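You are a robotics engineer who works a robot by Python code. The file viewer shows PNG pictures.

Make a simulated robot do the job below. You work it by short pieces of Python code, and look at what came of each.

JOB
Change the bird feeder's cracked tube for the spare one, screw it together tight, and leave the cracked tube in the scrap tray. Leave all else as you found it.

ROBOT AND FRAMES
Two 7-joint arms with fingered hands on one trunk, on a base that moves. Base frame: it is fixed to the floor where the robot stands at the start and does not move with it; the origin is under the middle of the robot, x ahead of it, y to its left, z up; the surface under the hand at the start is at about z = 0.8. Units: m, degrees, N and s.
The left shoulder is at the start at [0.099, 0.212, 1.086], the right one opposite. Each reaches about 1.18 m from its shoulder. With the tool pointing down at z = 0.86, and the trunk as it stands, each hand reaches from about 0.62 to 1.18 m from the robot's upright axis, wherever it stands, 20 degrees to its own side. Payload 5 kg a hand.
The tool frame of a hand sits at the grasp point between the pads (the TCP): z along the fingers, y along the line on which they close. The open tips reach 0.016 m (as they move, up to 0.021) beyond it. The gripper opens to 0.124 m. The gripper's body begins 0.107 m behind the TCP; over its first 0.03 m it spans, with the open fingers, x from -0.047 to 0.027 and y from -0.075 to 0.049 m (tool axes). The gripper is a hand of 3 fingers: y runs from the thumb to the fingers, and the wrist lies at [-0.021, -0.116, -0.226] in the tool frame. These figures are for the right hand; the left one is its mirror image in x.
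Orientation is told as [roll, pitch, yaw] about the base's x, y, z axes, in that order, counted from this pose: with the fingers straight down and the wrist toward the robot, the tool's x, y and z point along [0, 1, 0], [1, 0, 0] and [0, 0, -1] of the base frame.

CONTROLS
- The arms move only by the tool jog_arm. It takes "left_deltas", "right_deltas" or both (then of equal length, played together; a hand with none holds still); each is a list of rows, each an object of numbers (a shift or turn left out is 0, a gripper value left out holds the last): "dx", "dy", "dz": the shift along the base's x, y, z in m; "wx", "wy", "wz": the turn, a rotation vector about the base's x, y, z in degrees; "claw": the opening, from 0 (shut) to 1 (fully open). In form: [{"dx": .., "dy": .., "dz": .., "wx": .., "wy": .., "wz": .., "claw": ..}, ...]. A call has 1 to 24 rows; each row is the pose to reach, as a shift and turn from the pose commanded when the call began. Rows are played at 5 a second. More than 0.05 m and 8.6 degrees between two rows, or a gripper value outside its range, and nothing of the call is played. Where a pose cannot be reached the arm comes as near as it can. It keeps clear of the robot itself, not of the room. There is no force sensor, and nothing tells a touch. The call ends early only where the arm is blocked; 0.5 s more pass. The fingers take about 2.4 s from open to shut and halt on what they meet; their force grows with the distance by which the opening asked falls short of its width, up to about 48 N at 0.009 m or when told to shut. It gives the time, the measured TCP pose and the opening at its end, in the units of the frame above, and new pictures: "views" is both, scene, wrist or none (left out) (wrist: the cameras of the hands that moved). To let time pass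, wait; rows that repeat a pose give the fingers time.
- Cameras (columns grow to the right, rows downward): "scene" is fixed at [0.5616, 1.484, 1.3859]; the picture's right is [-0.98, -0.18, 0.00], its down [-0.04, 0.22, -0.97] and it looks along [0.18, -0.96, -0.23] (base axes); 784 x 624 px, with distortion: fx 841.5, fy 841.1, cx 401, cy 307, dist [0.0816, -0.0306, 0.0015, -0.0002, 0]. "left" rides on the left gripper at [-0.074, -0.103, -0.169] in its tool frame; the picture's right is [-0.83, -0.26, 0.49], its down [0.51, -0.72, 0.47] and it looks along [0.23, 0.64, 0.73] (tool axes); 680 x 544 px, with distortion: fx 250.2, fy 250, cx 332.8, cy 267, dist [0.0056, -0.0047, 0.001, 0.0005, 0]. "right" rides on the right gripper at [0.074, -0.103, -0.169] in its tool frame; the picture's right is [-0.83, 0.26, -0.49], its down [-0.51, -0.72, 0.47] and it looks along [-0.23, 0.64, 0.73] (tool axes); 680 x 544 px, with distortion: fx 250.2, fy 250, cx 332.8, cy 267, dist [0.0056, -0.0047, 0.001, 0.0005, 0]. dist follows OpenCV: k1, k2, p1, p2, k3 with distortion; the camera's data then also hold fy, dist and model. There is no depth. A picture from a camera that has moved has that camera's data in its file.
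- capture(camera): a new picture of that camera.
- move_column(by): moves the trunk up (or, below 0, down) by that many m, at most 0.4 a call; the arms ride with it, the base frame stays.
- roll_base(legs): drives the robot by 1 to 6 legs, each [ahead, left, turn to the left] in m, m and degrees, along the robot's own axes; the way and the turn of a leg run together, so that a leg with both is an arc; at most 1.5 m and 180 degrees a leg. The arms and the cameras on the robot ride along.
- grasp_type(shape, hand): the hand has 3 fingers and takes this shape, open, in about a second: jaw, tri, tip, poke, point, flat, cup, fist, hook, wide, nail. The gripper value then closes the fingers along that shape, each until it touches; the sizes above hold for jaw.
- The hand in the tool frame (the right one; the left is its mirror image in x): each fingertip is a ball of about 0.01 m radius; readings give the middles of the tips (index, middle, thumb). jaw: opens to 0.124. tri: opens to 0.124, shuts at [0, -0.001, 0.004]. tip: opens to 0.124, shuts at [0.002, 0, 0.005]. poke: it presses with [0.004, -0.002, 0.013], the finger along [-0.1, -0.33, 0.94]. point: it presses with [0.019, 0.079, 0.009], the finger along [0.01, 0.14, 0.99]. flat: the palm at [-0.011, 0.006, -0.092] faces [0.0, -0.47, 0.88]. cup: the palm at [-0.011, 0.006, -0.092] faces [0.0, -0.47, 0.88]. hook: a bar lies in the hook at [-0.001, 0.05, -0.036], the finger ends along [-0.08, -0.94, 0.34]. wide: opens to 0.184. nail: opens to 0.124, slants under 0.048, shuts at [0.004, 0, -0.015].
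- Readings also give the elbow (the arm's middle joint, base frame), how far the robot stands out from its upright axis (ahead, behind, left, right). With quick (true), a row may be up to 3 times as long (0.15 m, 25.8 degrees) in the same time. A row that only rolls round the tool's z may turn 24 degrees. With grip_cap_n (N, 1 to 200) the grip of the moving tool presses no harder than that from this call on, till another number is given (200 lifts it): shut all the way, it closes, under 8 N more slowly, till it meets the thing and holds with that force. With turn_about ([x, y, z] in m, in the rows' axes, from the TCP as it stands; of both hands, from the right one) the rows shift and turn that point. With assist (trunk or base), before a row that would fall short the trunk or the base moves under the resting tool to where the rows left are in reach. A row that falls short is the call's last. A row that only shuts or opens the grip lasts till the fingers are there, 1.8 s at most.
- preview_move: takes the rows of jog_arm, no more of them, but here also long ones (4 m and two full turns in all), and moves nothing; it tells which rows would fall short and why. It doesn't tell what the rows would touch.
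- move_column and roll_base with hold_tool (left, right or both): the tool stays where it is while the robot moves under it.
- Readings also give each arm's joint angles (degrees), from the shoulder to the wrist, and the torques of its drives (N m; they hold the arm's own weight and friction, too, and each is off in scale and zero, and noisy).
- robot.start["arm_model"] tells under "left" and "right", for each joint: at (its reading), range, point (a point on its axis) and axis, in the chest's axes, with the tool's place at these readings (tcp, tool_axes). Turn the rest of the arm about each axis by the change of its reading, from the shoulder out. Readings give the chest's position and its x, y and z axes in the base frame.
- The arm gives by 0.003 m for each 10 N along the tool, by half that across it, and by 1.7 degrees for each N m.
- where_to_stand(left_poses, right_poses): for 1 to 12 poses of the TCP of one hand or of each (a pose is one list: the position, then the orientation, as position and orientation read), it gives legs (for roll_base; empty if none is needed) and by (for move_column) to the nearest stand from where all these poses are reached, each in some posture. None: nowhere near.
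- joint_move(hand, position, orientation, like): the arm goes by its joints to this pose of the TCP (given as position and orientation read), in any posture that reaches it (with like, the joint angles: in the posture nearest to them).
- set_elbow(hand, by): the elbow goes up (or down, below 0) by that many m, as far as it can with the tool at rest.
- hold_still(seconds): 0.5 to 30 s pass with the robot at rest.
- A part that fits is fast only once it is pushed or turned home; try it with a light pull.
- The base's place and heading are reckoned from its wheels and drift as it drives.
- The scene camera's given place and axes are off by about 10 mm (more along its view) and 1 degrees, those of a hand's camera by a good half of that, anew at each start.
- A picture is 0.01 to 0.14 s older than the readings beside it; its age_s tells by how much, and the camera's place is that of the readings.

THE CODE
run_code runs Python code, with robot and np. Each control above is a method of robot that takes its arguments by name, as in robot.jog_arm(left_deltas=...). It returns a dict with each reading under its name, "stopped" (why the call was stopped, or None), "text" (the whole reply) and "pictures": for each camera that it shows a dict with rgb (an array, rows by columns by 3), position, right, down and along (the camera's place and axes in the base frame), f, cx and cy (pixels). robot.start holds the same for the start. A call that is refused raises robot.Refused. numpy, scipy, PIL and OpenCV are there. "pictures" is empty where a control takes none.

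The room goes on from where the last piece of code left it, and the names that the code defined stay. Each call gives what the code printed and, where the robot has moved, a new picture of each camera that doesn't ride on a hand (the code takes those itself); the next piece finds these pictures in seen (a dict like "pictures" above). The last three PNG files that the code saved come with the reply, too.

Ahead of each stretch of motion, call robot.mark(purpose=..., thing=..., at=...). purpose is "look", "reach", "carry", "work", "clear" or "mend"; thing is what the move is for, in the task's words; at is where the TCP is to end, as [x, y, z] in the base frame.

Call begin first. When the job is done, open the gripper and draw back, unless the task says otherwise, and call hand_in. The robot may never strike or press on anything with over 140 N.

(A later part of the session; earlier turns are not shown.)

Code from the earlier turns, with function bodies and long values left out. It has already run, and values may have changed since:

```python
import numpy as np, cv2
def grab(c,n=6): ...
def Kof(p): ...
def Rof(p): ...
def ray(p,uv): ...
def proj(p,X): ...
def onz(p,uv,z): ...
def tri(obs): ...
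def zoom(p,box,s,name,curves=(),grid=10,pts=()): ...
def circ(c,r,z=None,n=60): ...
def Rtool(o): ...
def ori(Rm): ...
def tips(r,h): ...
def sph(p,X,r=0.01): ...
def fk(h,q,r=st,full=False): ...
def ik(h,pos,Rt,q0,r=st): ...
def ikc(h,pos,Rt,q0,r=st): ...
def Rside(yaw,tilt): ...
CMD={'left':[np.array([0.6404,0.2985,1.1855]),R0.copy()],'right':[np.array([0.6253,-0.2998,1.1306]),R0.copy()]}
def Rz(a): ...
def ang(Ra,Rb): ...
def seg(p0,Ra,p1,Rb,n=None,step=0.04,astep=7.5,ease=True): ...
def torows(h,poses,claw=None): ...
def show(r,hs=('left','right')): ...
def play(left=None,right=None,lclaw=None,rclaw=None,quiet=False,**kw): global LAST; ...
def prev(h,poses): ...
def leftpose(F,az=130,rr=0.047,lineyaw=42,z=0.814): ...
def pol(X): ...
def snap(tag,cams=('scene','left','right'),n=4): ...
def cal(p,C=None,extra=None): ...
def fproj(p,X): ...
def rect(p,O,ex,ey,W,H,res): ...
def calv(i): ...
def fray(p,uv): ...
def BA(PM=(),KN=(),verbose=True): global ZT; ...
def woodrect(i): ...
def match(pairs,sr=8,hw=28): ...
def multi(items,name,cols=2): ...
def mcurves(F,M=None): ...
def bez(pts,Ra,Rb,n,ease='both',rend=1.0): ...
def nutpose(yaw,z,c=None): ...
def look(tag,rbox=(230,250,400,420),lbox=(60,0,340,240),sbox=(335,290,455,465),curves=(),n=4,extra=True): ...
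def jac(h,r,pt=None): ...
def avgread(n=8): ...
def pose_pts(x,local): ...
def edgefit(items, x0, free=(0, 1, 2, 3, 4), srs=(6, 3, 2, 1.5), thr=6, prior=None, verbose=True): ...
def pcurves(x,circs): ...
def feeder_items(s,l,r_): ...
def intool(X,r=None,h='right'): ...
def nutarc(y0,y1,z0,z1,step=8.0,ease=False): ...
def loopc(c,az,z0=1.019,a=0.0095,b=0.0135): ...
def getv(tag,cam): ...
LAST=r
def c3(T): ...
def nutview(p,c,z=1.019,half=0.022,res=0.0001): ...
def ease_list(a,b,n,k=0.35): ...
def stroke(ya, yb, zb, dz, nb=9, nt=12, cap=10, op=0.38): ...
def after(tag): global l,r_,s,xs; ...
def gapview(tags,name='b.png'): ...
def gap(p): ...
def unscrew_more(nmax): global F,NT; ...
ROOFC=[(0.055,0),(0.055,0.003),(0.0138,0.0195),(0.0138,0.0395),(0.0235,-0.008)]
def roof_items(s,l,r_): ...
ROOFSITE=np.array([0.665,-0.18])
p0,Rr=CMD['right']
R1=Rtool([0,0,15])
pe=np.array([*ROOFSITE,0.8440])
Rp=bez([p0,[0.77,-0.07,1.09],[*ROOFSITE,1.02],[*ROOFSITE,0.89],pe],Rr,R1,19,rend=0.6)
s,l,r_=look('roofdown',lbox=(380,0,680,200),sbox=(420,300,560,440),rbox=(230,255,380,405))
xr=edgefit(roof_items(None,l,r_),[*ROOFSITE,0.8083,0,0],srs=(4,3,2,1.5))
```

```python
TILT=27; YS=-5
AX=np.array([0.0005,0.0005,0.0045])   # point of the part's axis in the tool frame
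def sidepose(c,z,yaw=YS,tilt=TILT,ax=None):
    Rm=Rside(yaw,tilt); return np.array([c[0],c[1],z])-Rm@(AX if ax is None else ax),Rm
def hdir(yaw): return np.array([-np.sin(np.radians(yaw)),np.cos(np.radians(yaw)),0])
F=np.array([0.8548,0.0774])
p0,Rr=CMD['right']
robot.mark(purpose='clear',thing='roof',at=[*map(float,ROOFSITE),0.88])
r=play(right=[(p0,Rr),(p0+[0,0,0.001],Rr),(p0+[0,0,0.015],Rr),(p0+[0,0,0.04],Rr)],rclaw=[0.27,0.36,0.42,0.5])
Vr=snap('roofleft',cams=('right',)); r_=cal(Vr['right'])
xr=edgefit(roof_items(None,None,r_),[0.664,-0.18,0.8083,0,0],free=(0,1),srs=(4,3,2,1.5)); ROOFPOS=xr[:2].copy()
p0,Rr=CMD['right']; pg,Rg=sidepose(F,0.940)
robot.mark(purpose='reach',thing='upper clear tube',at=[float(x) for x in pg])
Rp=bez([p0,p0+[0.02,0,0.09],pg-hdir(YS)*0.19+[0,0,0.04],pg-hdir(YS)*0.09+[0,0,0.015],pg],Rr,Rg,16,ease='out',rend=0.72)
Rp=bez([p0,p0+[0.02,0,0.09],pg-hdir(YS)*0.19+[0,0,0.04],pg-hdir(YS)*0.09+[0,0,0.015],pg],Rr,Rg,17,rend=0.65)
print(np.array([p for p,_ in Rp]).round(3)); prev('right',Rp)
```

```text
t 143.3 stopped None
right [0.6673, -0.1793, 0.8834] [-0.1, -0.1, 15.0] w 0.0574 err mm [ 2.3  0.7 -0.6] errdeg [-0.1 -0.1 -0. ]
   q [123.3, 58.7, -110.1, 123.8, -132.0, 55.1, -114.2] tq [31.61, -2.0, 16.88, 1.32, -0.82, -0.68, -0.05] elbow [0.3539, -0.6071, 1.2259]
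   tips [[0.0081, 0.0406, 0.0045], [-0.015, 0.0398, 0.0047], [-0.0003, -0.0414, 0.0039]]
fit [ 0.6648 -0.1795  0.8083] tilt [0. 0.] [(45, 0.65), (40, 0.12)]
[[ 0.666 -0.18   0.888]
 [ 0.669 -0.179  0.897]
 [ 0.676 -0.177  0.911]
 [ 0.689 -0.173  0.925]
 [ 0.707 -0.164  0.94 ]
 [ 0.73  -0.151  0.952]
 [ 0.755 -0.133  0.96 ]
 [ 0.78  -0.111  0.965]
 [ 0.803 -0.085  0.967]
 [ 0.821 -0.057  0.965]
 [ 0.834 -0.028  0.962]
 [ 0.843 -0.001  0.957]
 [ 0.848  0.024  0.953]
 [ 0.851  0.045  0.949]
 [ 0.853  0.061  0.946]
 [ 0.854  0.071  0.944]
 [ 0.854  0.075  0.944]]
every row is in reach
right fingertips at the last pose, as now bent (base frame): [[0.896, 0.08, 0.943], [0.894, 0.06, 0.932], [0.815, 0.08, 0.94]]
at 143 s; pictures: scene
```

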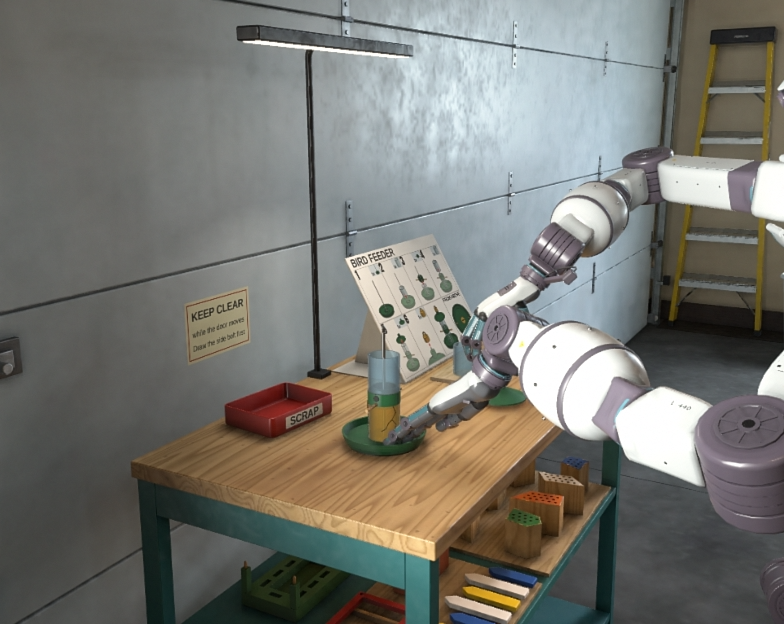

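```python
r=play(right=Rp,rclaw=[0.55,0.6,0.65,0.7]+[0.7]*13)
s,l,r_=look('attube',lbox=(0,0,320,240),sbox=(325,250,465,430),rbox=(200,200,420,440),curves=[circ(F,0.0285,0.964),circ(F,0.0285,0.899),np.array([[*F,0.9],[*F,1.0145]])])
print(tips(LAST,'right'))
```

```text
t 147.3 stopped None
right [0.857, 0.0744, 0.9419] [26.9, -0.1, -5.0] w 0.0886 err mm [ 2.9 -0.6 -1.9] errdeg [-0.1 -0.1 -0. ]
   q [118.2, 29.0, -99.1, 93.4, -126.7, 48.9, -85.2] tq [46.34, 0.23, 19.78, 0.33, -1.03, -0.96, -0.03] elbow [0.5111, -0.415, 1.2037]
   tips [[0.009, 0.0536, 0.0054], [-0.0154, 0.053, 0.0055], [0.0007, -0.0546, 0.0041]]
[[0.9113 0.0802 0.9412]
 [0.9088 0.0586 0.9301]
 [0.8028 0.0816 0.9385]]
at 147 s; pictures: scene, a.png, l.png
```

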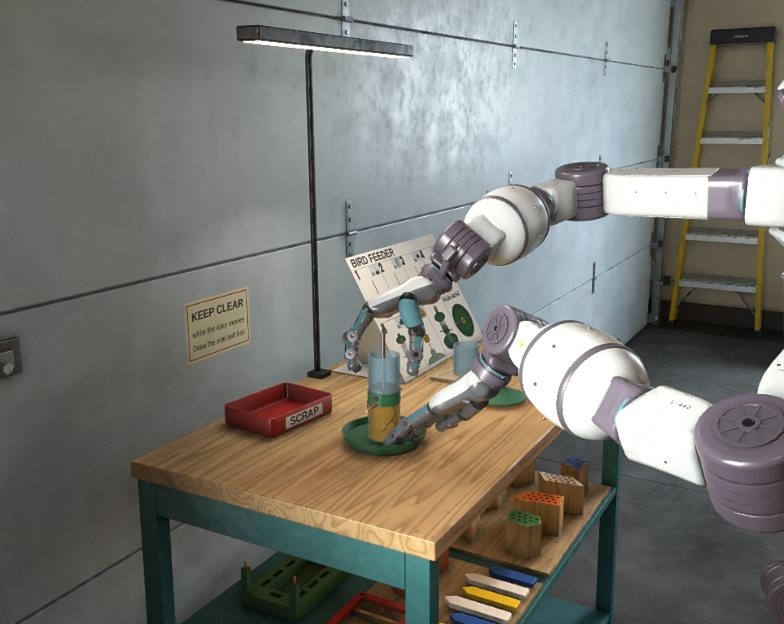

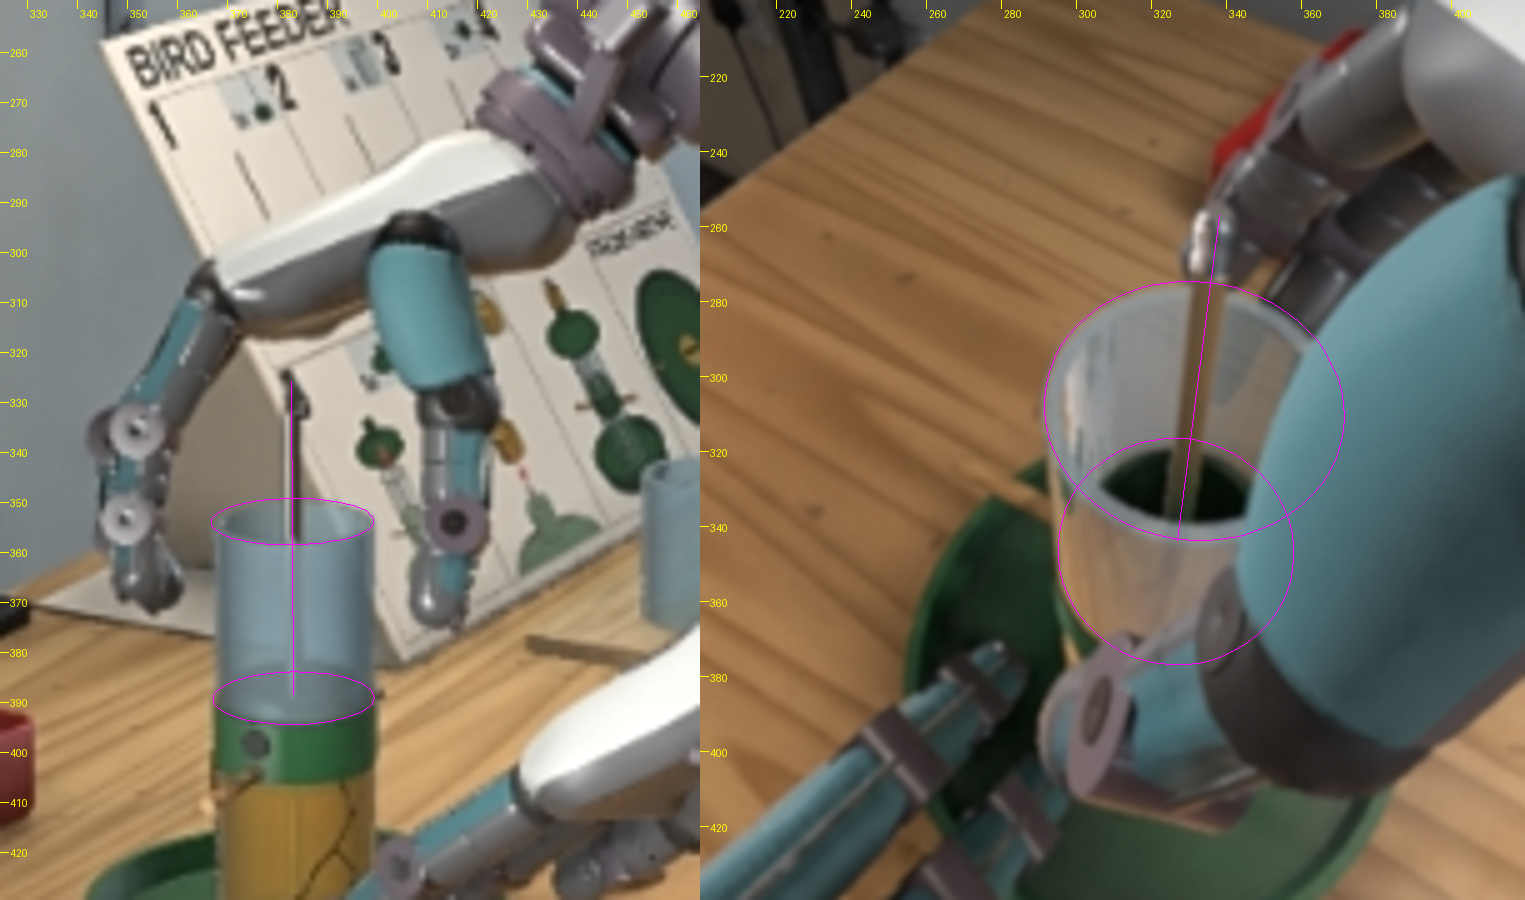

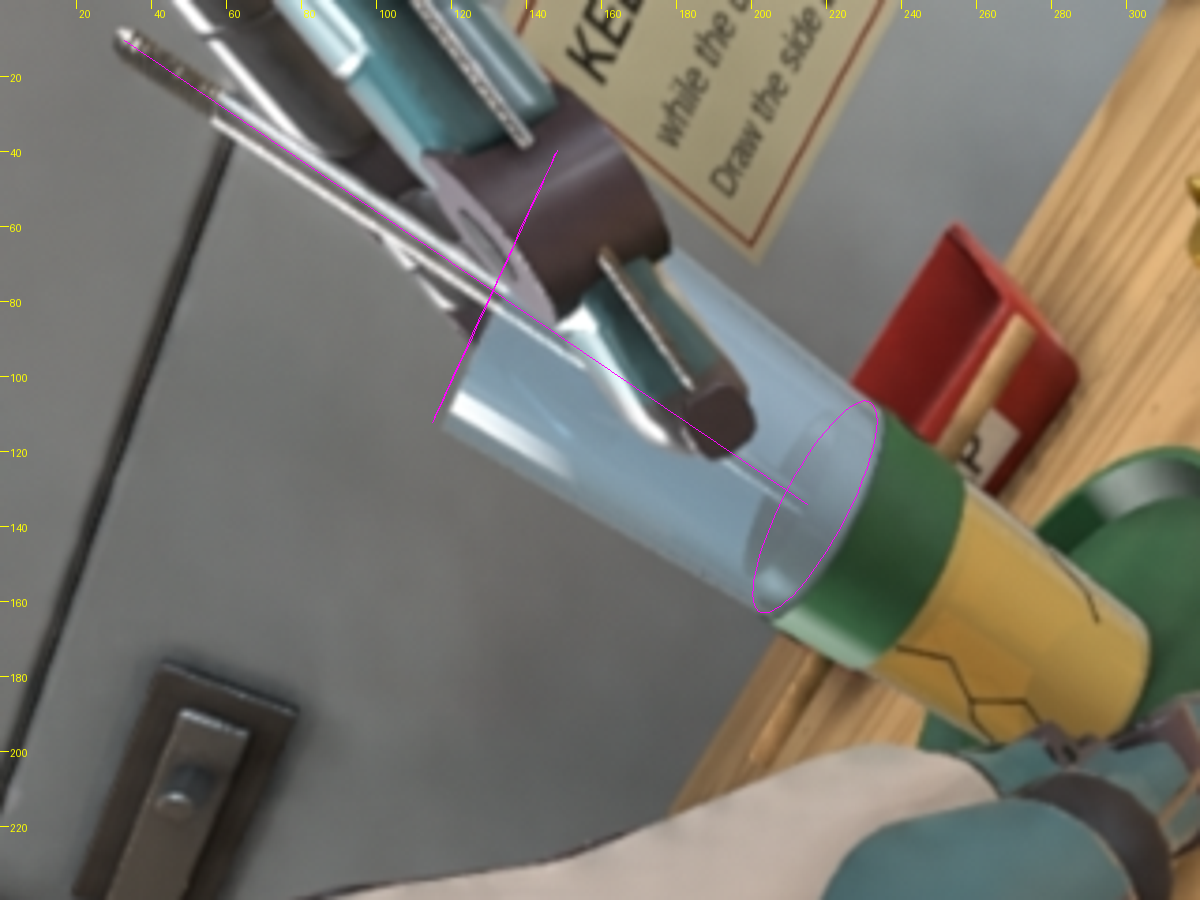

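```python
CMD['right'][0]=CMD['right'][0]+np.array([0.0018,-0.0007,-0.001])
pg,Rg=sidepose(F,0.940)
robot.mark(purpose='carry',thing='upper clear tube, lift it off the rod and stand it aside',at=[0.80,-0.14,0.845])
r=play(right=[(pg,Rg)]*3+[(pg+[0,0,d],Rg) for d in (0.002,0.006,0.012,0.02)],rclaw=[0.6,0.52,0,0,0,0,0],grip_cap_n=9)
print(tips(LAST,'right'),c3(tips(LAST,'right')))
s,l,r_=look('tubelift',lbox=(0,0,320,240),sbox=(325,250,465,430),rbox=(200,200,420,440))
```

```text
t 151.0 stopped None
right [0.8539, 0.0757, 0.9644] [26.9, -0.1, -5.1] w 0.0475 err mm [-0.2  0.7  0.6] errdeg [-0.1 -0.1 -0.1]
   q [119.5, 29.2, -98.3, 94.1, -125.1, 50.2, -85.8] tq [45.82, -0.14, 19.66, -0.6, -1.09, -1.01, -0.07] elbow [0.5131, -0.4167, 1.2155]
   tips [[0.0095, 0.0325, 0.0053], [-0.0154, 0.032, 0.0051], [-0.0002, -0.0372, 0.004]]
[[0.8872 0.0836 0.964 ]
 [0.8848 0.0615 0.9529]
 [0.817  0.0806 0.9607]] (array([0.8524, 0.0763]), np.float64(0.03563543076642132))
at 151 s; pictures: scene, a.png, l.png
```

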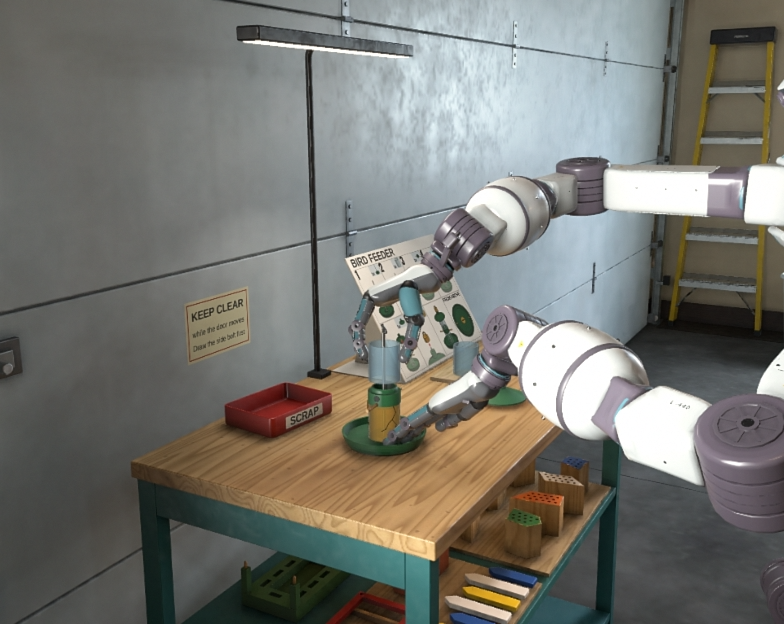

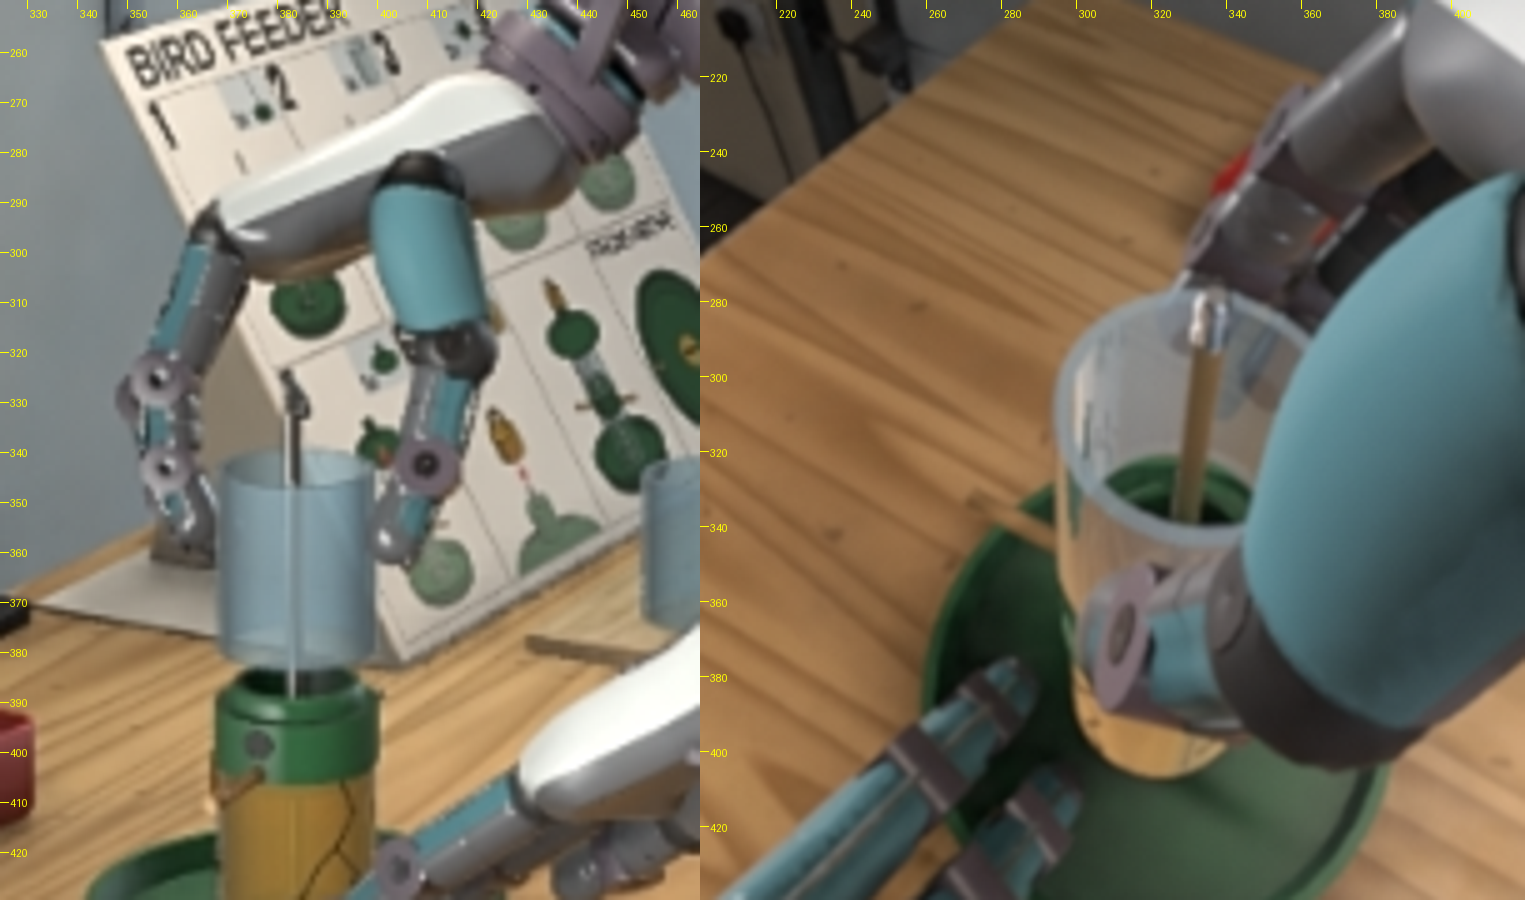

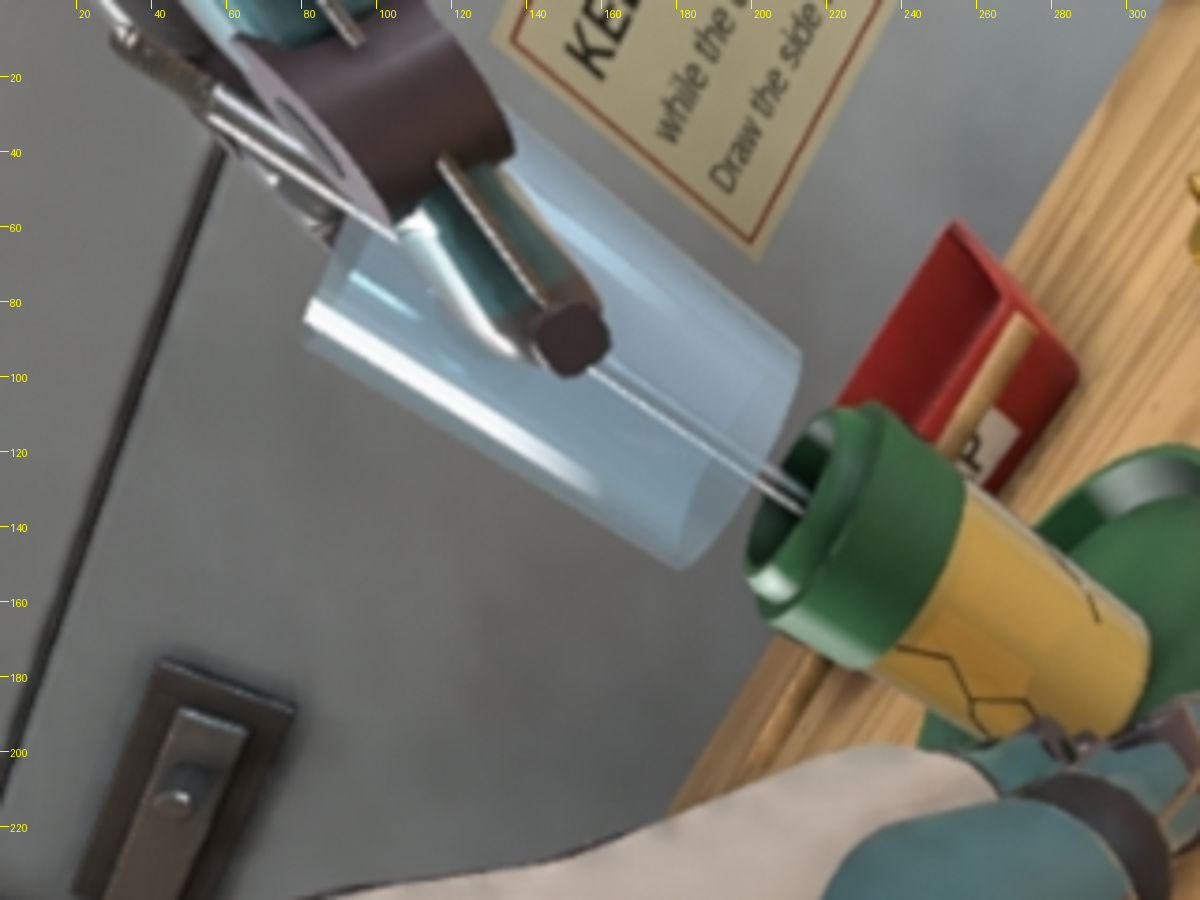

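```python
TH=0.065; TRAD=0.028
TUBEC=[(TRAD,0),(TRAD,TH),(0.025,TH)]
def tube_items(s,l,r_):
    it=[]
    if s is not None: it+=[(s,TRAD,(0.003,0.025),1),(s,TRAD,(0.003,0.025),-1),(s,TRAD,(0.055,0.064),1),(s,TRAD,(0.055,0.064),-1),(s,TRAD,0,(40,160)),(s,TRAD,TH,(220,340))]
    if l is not None: it+=[(l,TRAD,(0.003,0.06),-1),(l,TRAD,(0.003,0.035),1),(l,TRAD,0,(110,230))]
    if r_ is not None:
        y=ori(Rtool(r_['read']['right_orientation']))[2]
        it+=[(r_,TRAD,TH,(y+0,y+150)),(r_,TRAD,TH,(y+150,y+215))]
    return it
xt=edgefit(tube_items(s,l,r_),[0.853,0.0765,0.920,0,0],srs=(4,3,2,1.5))
multi([(s,(345,320,425,400),10,dict(curves=pcurves(xt,TUBEC))),(r_,(280,265,380,385),6.6,dict(curves=pcurves(xt,TUBEC))),(l,(60,10,240,170),4.4,dict(curves=pcurves(xt,TUBEC)))],'a.png',cols=3)
print(intool(xt[:3]), LAST['right_position'][2]-xt[2])
```

```text
fit [0.8523 0.0771 0.9179] tilt [-0.01  3.32] [(13, 0.27), (14, 0.21), (12, 1.04), (9, 0.89), (26, 0.25), (28, 0.26), (12, 0.4), (13, 0.45), (4, 1.45), (28, 0.49), (16, 0.25)]
[-0.02   -0.0018  0.042 ] 0.04651381361738993
at 151 s; pictures: none, as the robot has not moved
```

View /workdir/runs/start0/a.png

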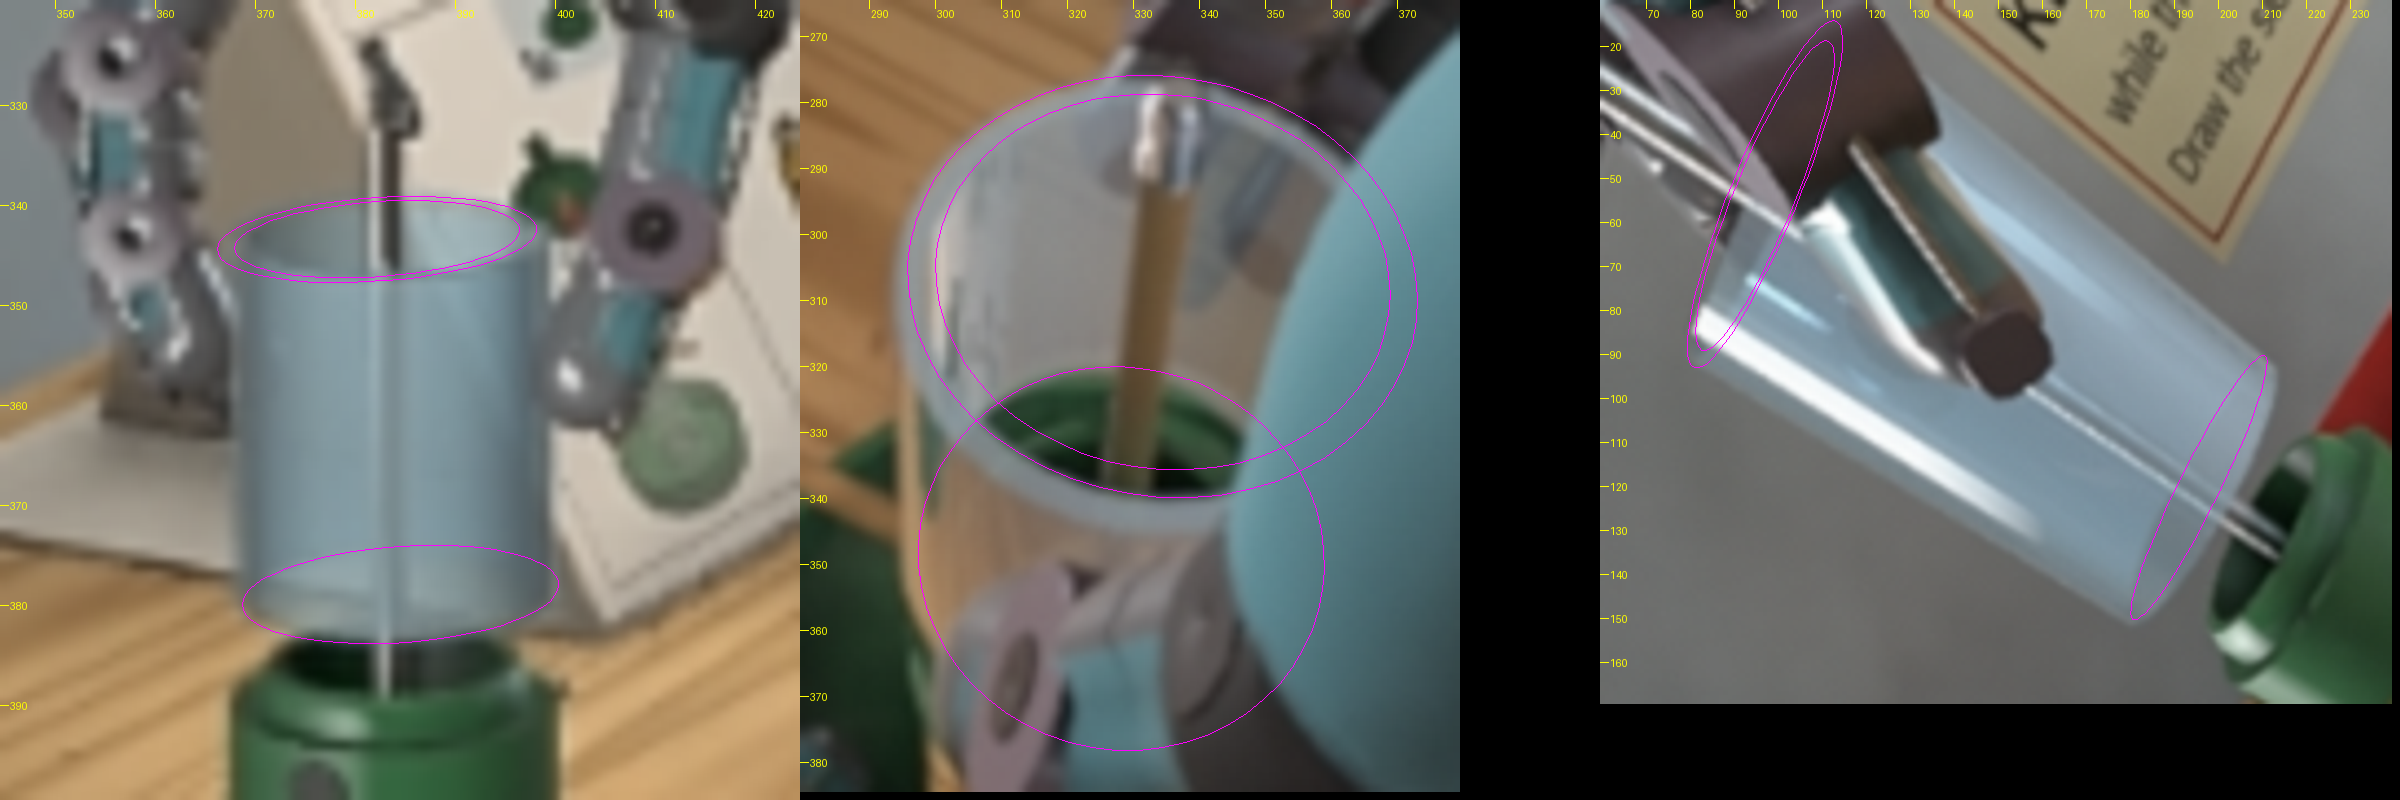

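```python
TUBESITE=np.array([0.80,-0.14])
p0,Rr=CMD['right']
pe,Re=sidepose(TUBESITE,0.84); pe[2]=0.8457
top=p0.copy(); top[2]=1.075
Rp=[(p0+[0,0,d],Rr) for d in (0.012,0.035,0.062,0.088)]+[(top,Rr)]
Rp+=bez([top,top+[0,0,0.04],[pe[0]+0.01,pe[1]+0.04,1.12],[pe[0],pe[1],1.0],[pe[0],pe[1],0.87],pe],Rr,Re,16,ease='no')[:-1]+[(pe+[0,0,0.003],Re),(pe,Re)]
print(np.array([p for p,_ in Rp]).round(3))
r=play(right=Rp)
s,l,r_=look('tubedown',lbox=(280,0,520,160),sbox=(380,320,480,440),rbox=(250,240,400,420))
```

```text
[[ 0.854  0.075  0.976]
 [ 0.854  0.075  0.999]
 [ 0.854  0.075  1.026]
 [ 0.854  0.075  1.052]
 [ 0.854  0.075  1.075]
 [ 0.853  0.069  1.086]
 [ 0.849  0.053  1.093]
 [ 0.843  0.031  1.095]
 [ 0.837  0.006  1.093]
 [ 0.83  -0.02   1.085]
 [ 0.824 -0.046  1.072]
 [ 0.818 -0.069  1.054]
 [ 0.813 -0.089  1.033]
 [ 0.808 -0.106  1.008]
 [ 0.805 -0.119  0.98 ]
 [ 0.803 -0.129  0.952]
 [ 0.801 -0.136  0.924]
 [ 0.8   -0.14   0.898]
 [ 0.799 -0.142  0.875]
 [ 0.799 -0.142  0.857]
 [ 0.799 -0.142  0.849]
 [ 0.799 -0.142  0.846]]
t 155.9 stopped None
right [0.799, -0.1437, 0.8472] [26.9, -0.2, -5.0] w 0.0472 err mm [-0.3 -1.3  1.5] errdeg [-0.1 -0.2 -0. ]
   q [111.7, 52.4, -101.8, 103.9, -131.2, 37.3, -93.2] tq [37.43, 1.83, 18.98, 2.23, -0.75, -0.99, -0.07] elbow [0.3928, -0.5705, 1.1628]
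   tips [[0.0077, 0.0331, 0.0049], [-0.0155, 0.0318, 0.0048], [0.001, -0.0374, 0.0046]]
at 156 s; pictures: scene, a.png, l.png
```

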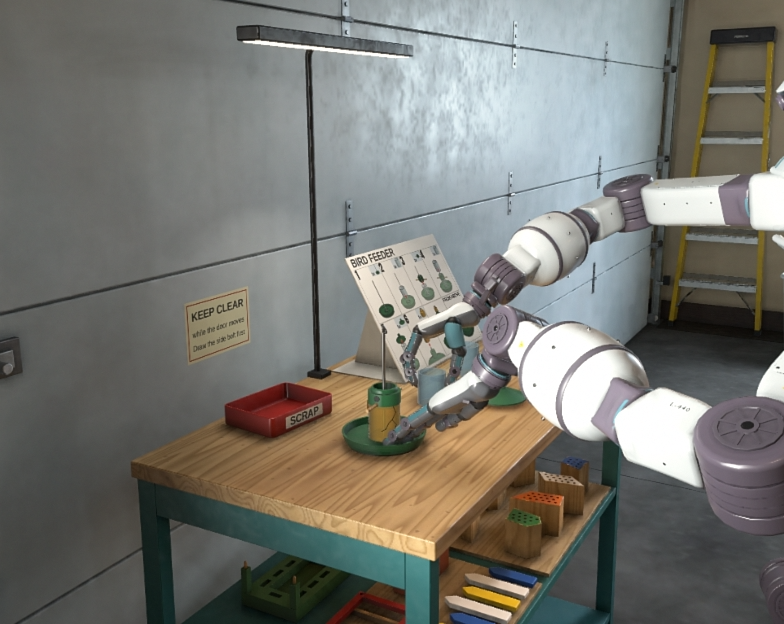

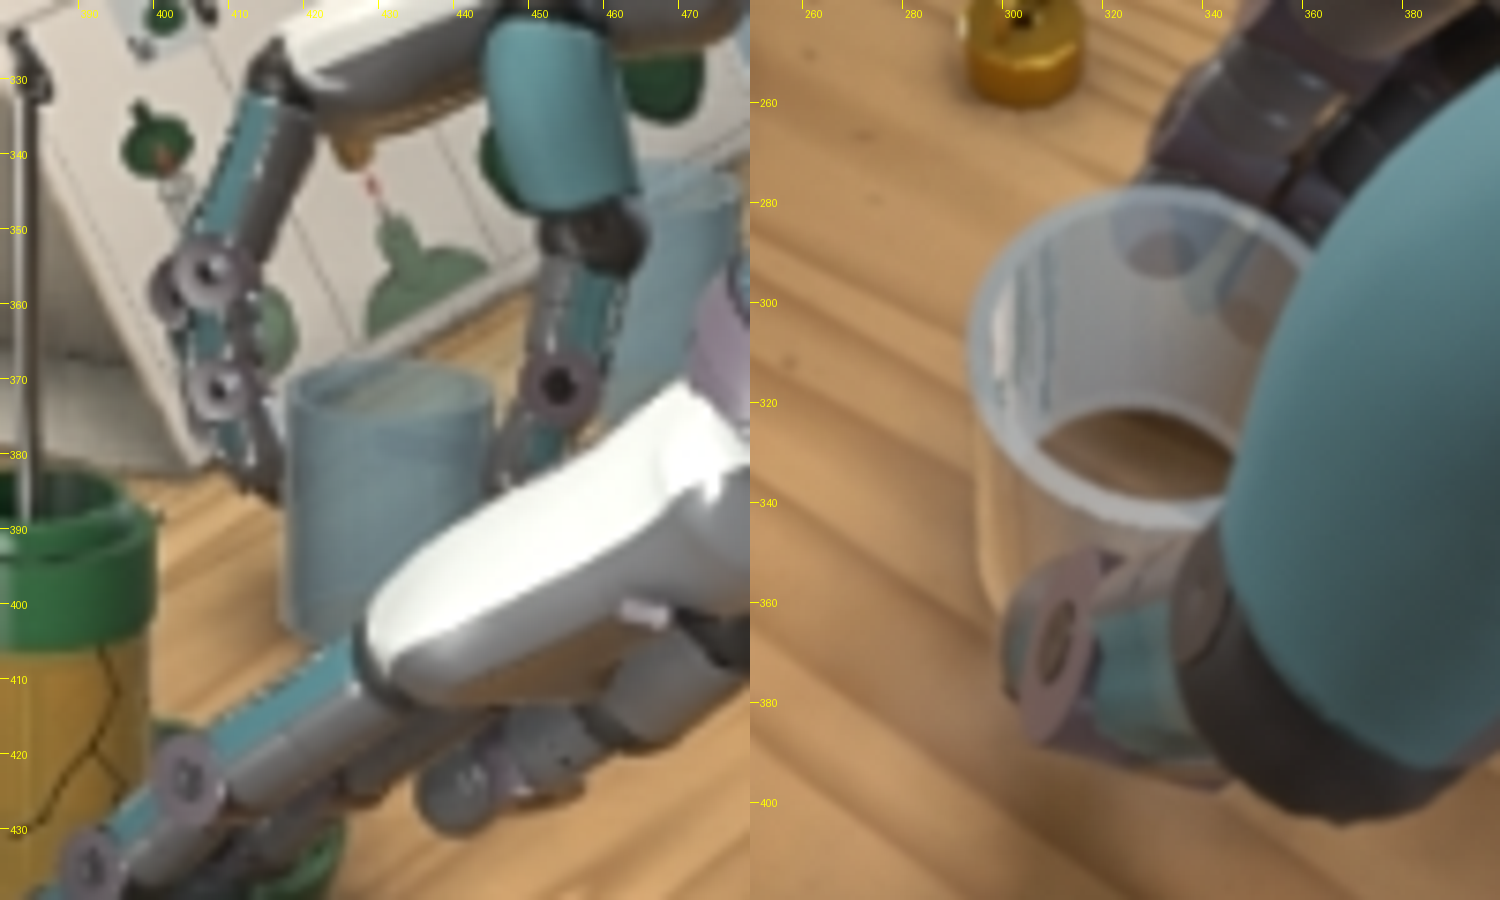

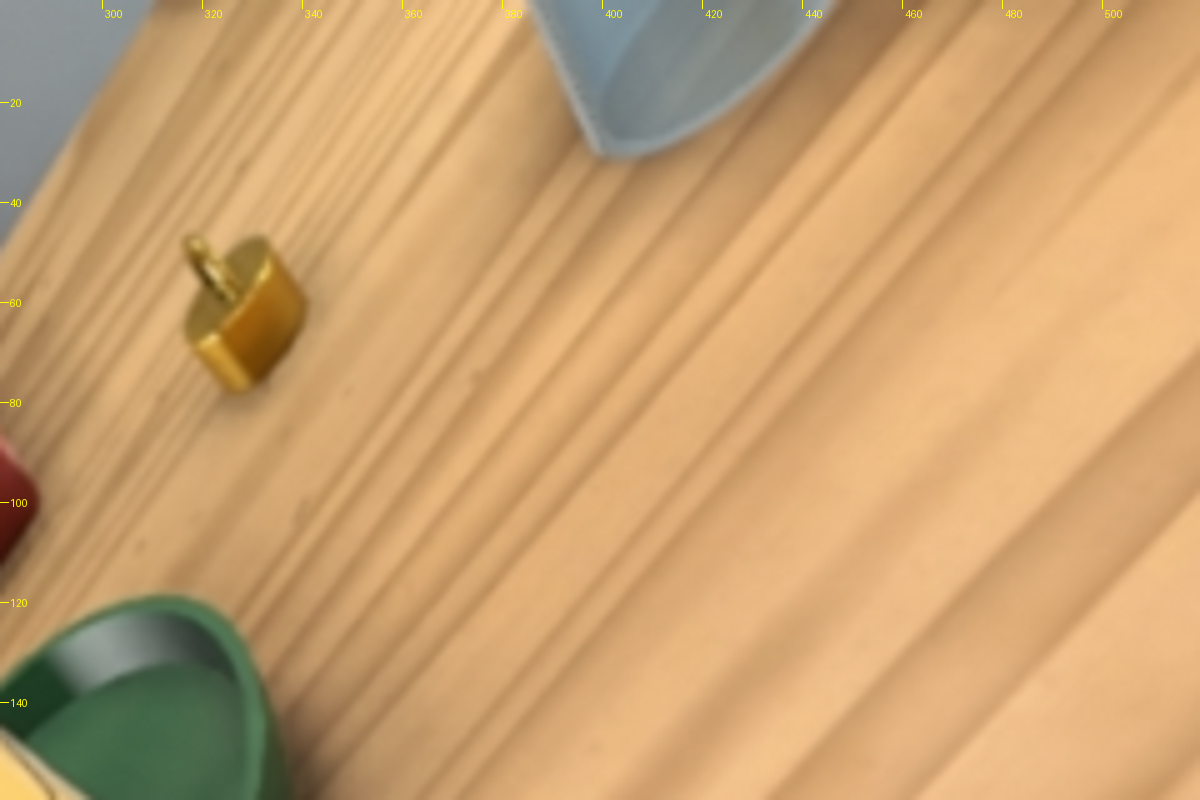

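```python
p0,Rr=CMD['right']
robot.mark(purpose='clear',thing='upper clear tube',at=[*map(float,TUBESITE),0.91])
r=play(right=[(p0+[0,0,-0.0005],Rr),(p0+[0,0,0.0],Rr),(p0+[0,0,0.012],Rr),(p0+[0,0,0.04],Rr)],rclaw=[0.52,0.64,0.7,0.7])
Vr=snap('tubeleft',cams=('scene','right')); s,r_=cal(Vr['scene']),cal(Vr['right'])
p0,Rr=CMD['right']; pg,Rg=sidepose(F,0.8895)
robot.mark(purpose='reach',thing='perch ring',at=[float(x) for x in pg])
Rp=bez([p0,p0+[0,0,0.07],pg-hdir(YS)*0.10+[0,0,0.07],pg-hdir(YS)*0.03+[0,0,0.03],pg],Rr,Rg,12,ease='out')
Rp=bez([p0,p0+[0,0,0.07],pg-hdir(YS)*0.10+[0,0,0.07],pg-hdir(YS)*0.03+[0,0,0.03],pg],Rr,Rg,13)
print(np.array([p for p,_ in Rp]).round(3))
r=play(right=Rp)
sT,rT=s,r_
s,l,r_=look('atring',lbox=(0,0,320,240),sbox=(325,290,465,470),rbox=(220,200,420,420))
print(tips(LAST,'right'))
multi([(sT,(405,355,465,415),12,dict(curves=pcurves(np.array([0.798,-0.141,0.8003,0,0]),TUBEC))),(rT,(280,280,380,400),6,dict(curves=pcurves(np.array([0.798,-0.141,0.8003,0,0]),TUBEC)))],'b.png')
```

```text
t 158.7 stopped None
right [0.8, -0.143, 0.8861] [26.9, -0.2, -5.1] w 0.0882 err mm [ 0.7 -0.6  0.4] errdeg [-0.1 -0.2 -0.1]
   q [114.5, 53.4, -100.7, 105.6, -127.1, 39.7, -95.5] tq [38.04, 1.16, 18.92, 1.32, -0.66, -1.2, -0.14] elbow [0.3852, -0.5732, 1.1809]
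   tips [[0.008, 0.053, 0.0042], [-0.017, 0.0532, 0.0048], [0.0007, -0.0538, 0.0045]]
[[ 0.799 -0.142  0.89 ]
 [ 0.8   -0.14   0.902]
 [ 0.804 -0.131  0.917]
 [ 0.81  -0.114  0.931]
 [ 0.818 -0.087  0.94 ]
 [ 0.828 -0.055  0.943]
 [ 0.837 -0.021  0.94 ]
 [ 0.845  0.01   0.932]
 [ 0.849  0.036  0.921]
 [ 0.852  0.054  0.91 ]
 [ 0.853  0.066  0.901]
 [ 0.854  0.073  0.895]
 [ 0.854  0.075  0.893]]
t 161.9 stopped None
right [0.8549, 0.0754, 0.8935] [26.9, -0.2, -5.1] w 0.0882 err mm [0.8 0.4 0.2] errdeg [-0.1 -0.2 -0.1]
   q [113.9, 28.6, -98.5, 92.4, -131.5, 47.8, -84.0] tq [45.46, 0.27, 19.29, 1.28, -1.02, -1.0, -0.05] elbow [0.5133, -0.4088, 1.1686]
   tips [[0.008, 0.053, 0.0042], [-0.017, 0.0532, 0.0048], [0.0007, -0.0538, 0.0045]]
[[0.9085 0.0797 0.8936]
 [0.9068 0.0577 0.8817]
 [0.8016 0.0828 0.8896]]
at 162 s; pictures: scene, a.png, l.png, b.png
```

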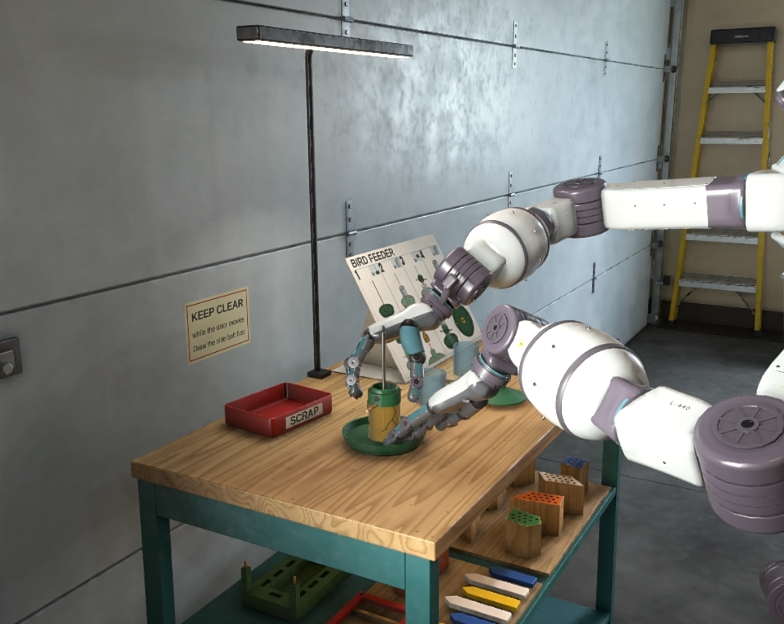

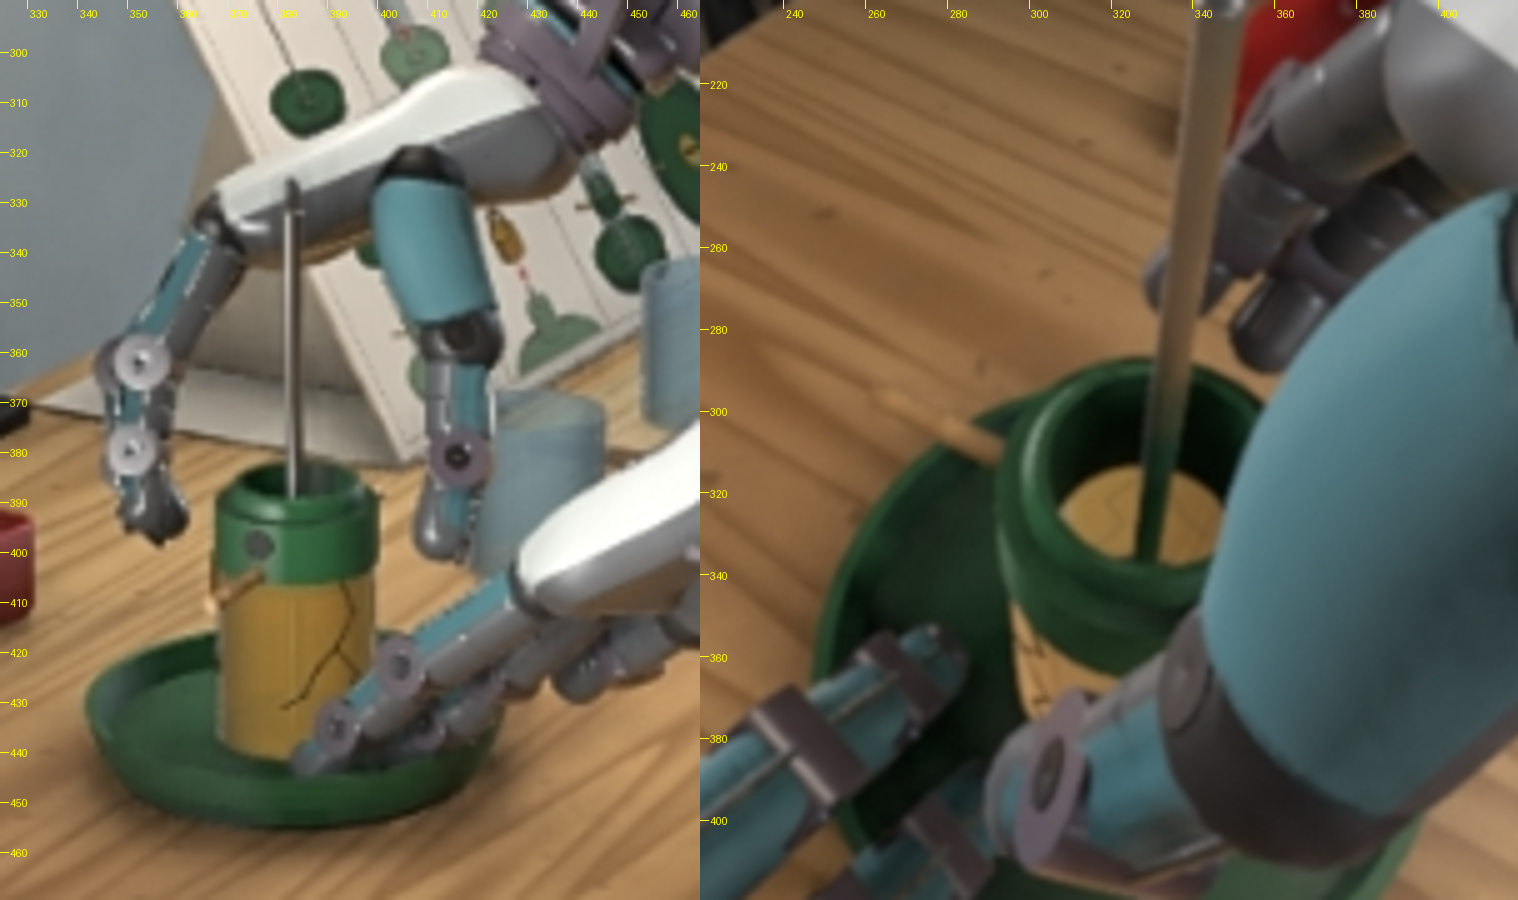

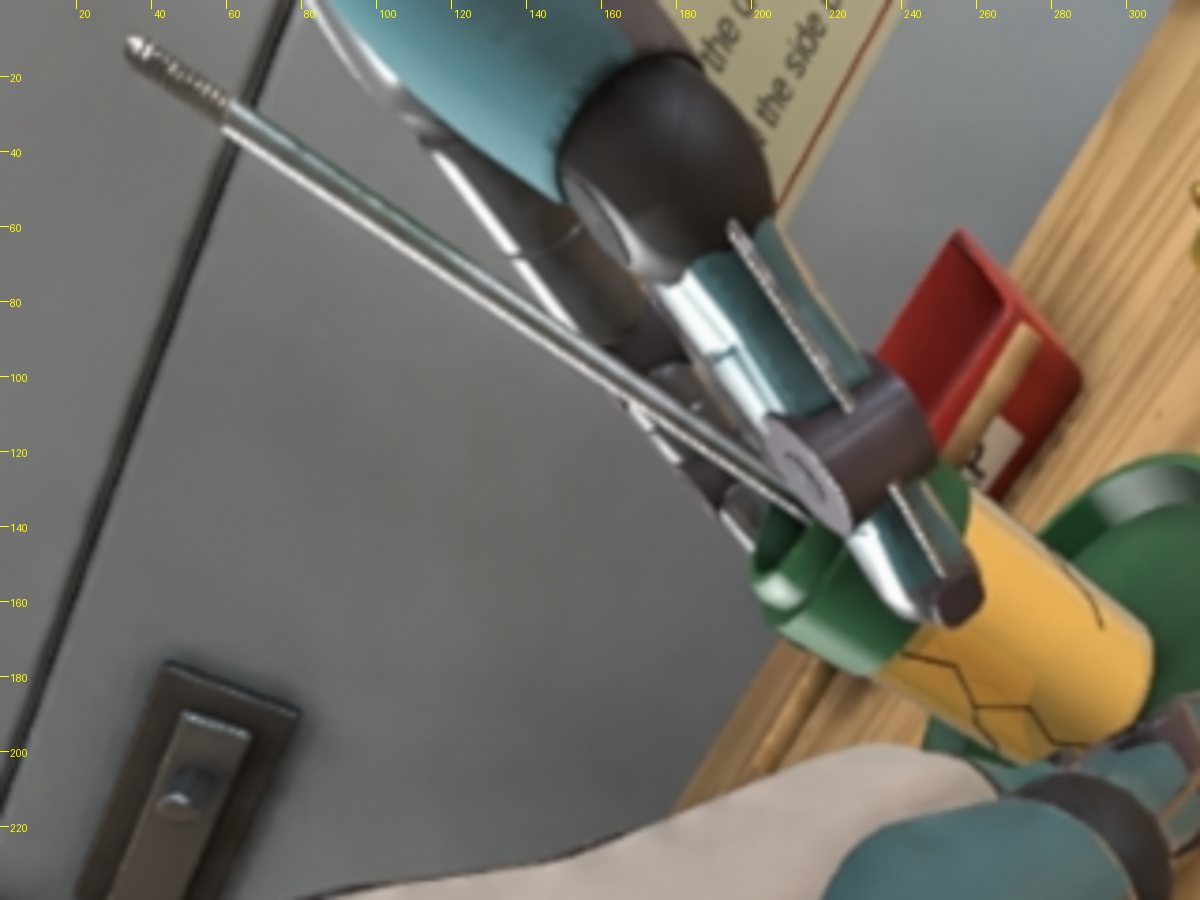

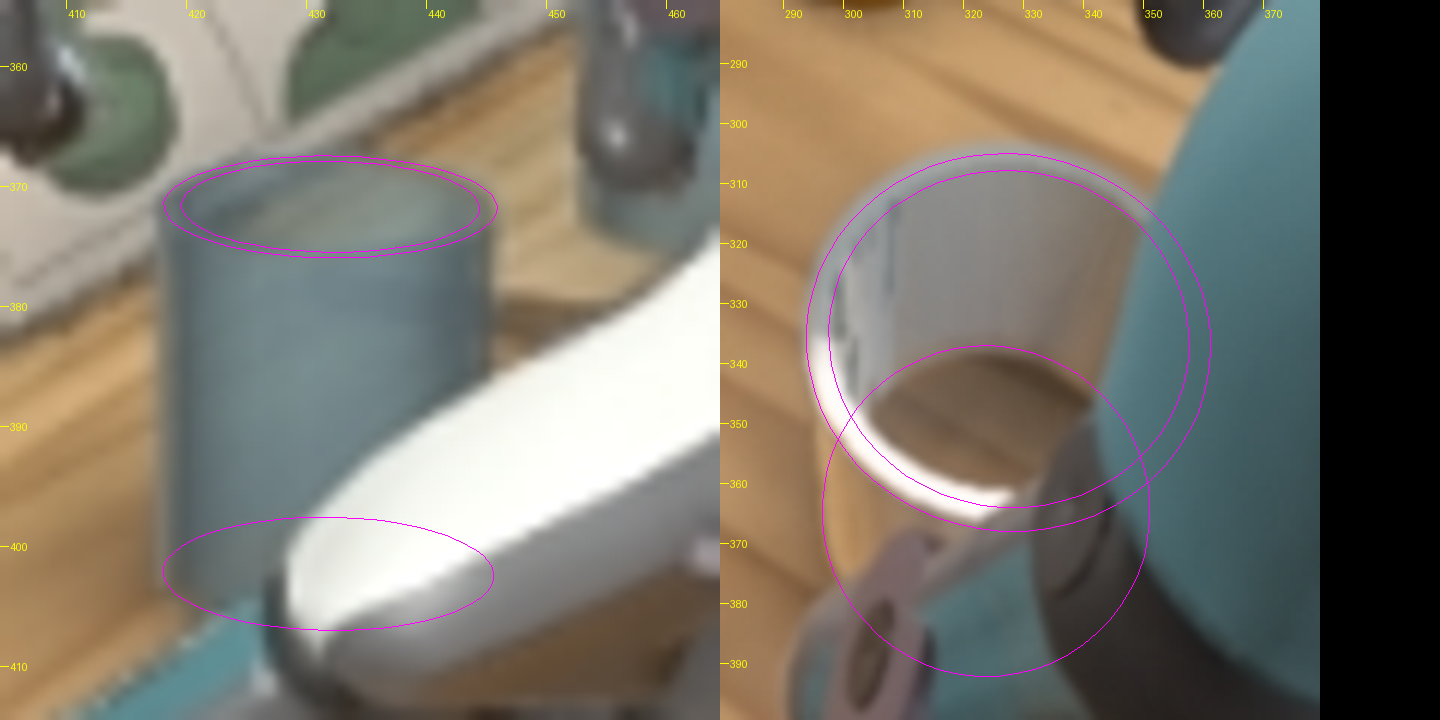

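```python
TUBEPOS=np.array([0.7993,-0.1407])
pg,Rg=CMD['right']; RINGSITE=np.array([0.705,-0.03])
robot.mark(purpose='carry',thing='perch ring, lift it off the rod and lay it aside',at=[0.705,-0.03,0.825])
r=play(right=[(pg,Rg)]*3+[(pg+[0,0,d],Rg) for d in (0.002,0.006,0.013,0.022)],rclaw=[0.6,0.53,0,0,0,0,0],grip_cap_n=9)
print(tips(LAST,'right'),c3(tips(LAST,'right')))
s,l,r_=look('ringlift',lbox=(100,40,340,220),sbox=(335,340,445,470),rbox=(230,240,400,420))
```

```text
t 165.1 stopped None
right [0.8547, 0.0753, 0.9163] [26.8, -0.2, -5.1] w 0.0496 err mm [0.6 0.3 1. ] errdeg [-0.2 -0.2 -0.1]
   q [115.4, 29.0, -97.8, 93.2, -129.7, 49.0, -84.8] tq [45.84, 0.27, 19.49, 0.42, -0.92, -1.03, -0.08] elbow [0.5115, -0.41, 1.1822]
   tips [[0.0087, 0.0333, 0.0046], [-0.0163, 0.0327, 0.0046], [0.0003, -0.0388, 0.0028]]
[[0.8887 0.0821 0.9162]
 [0.8862 0.06   0.905 ]
 [0.8162 0.0803 0.9138]] (array([0.8526, 0.075 ]), np.float64(0.036804179824038455))
at 165 s; pictures: scene, a.png, l.png
```

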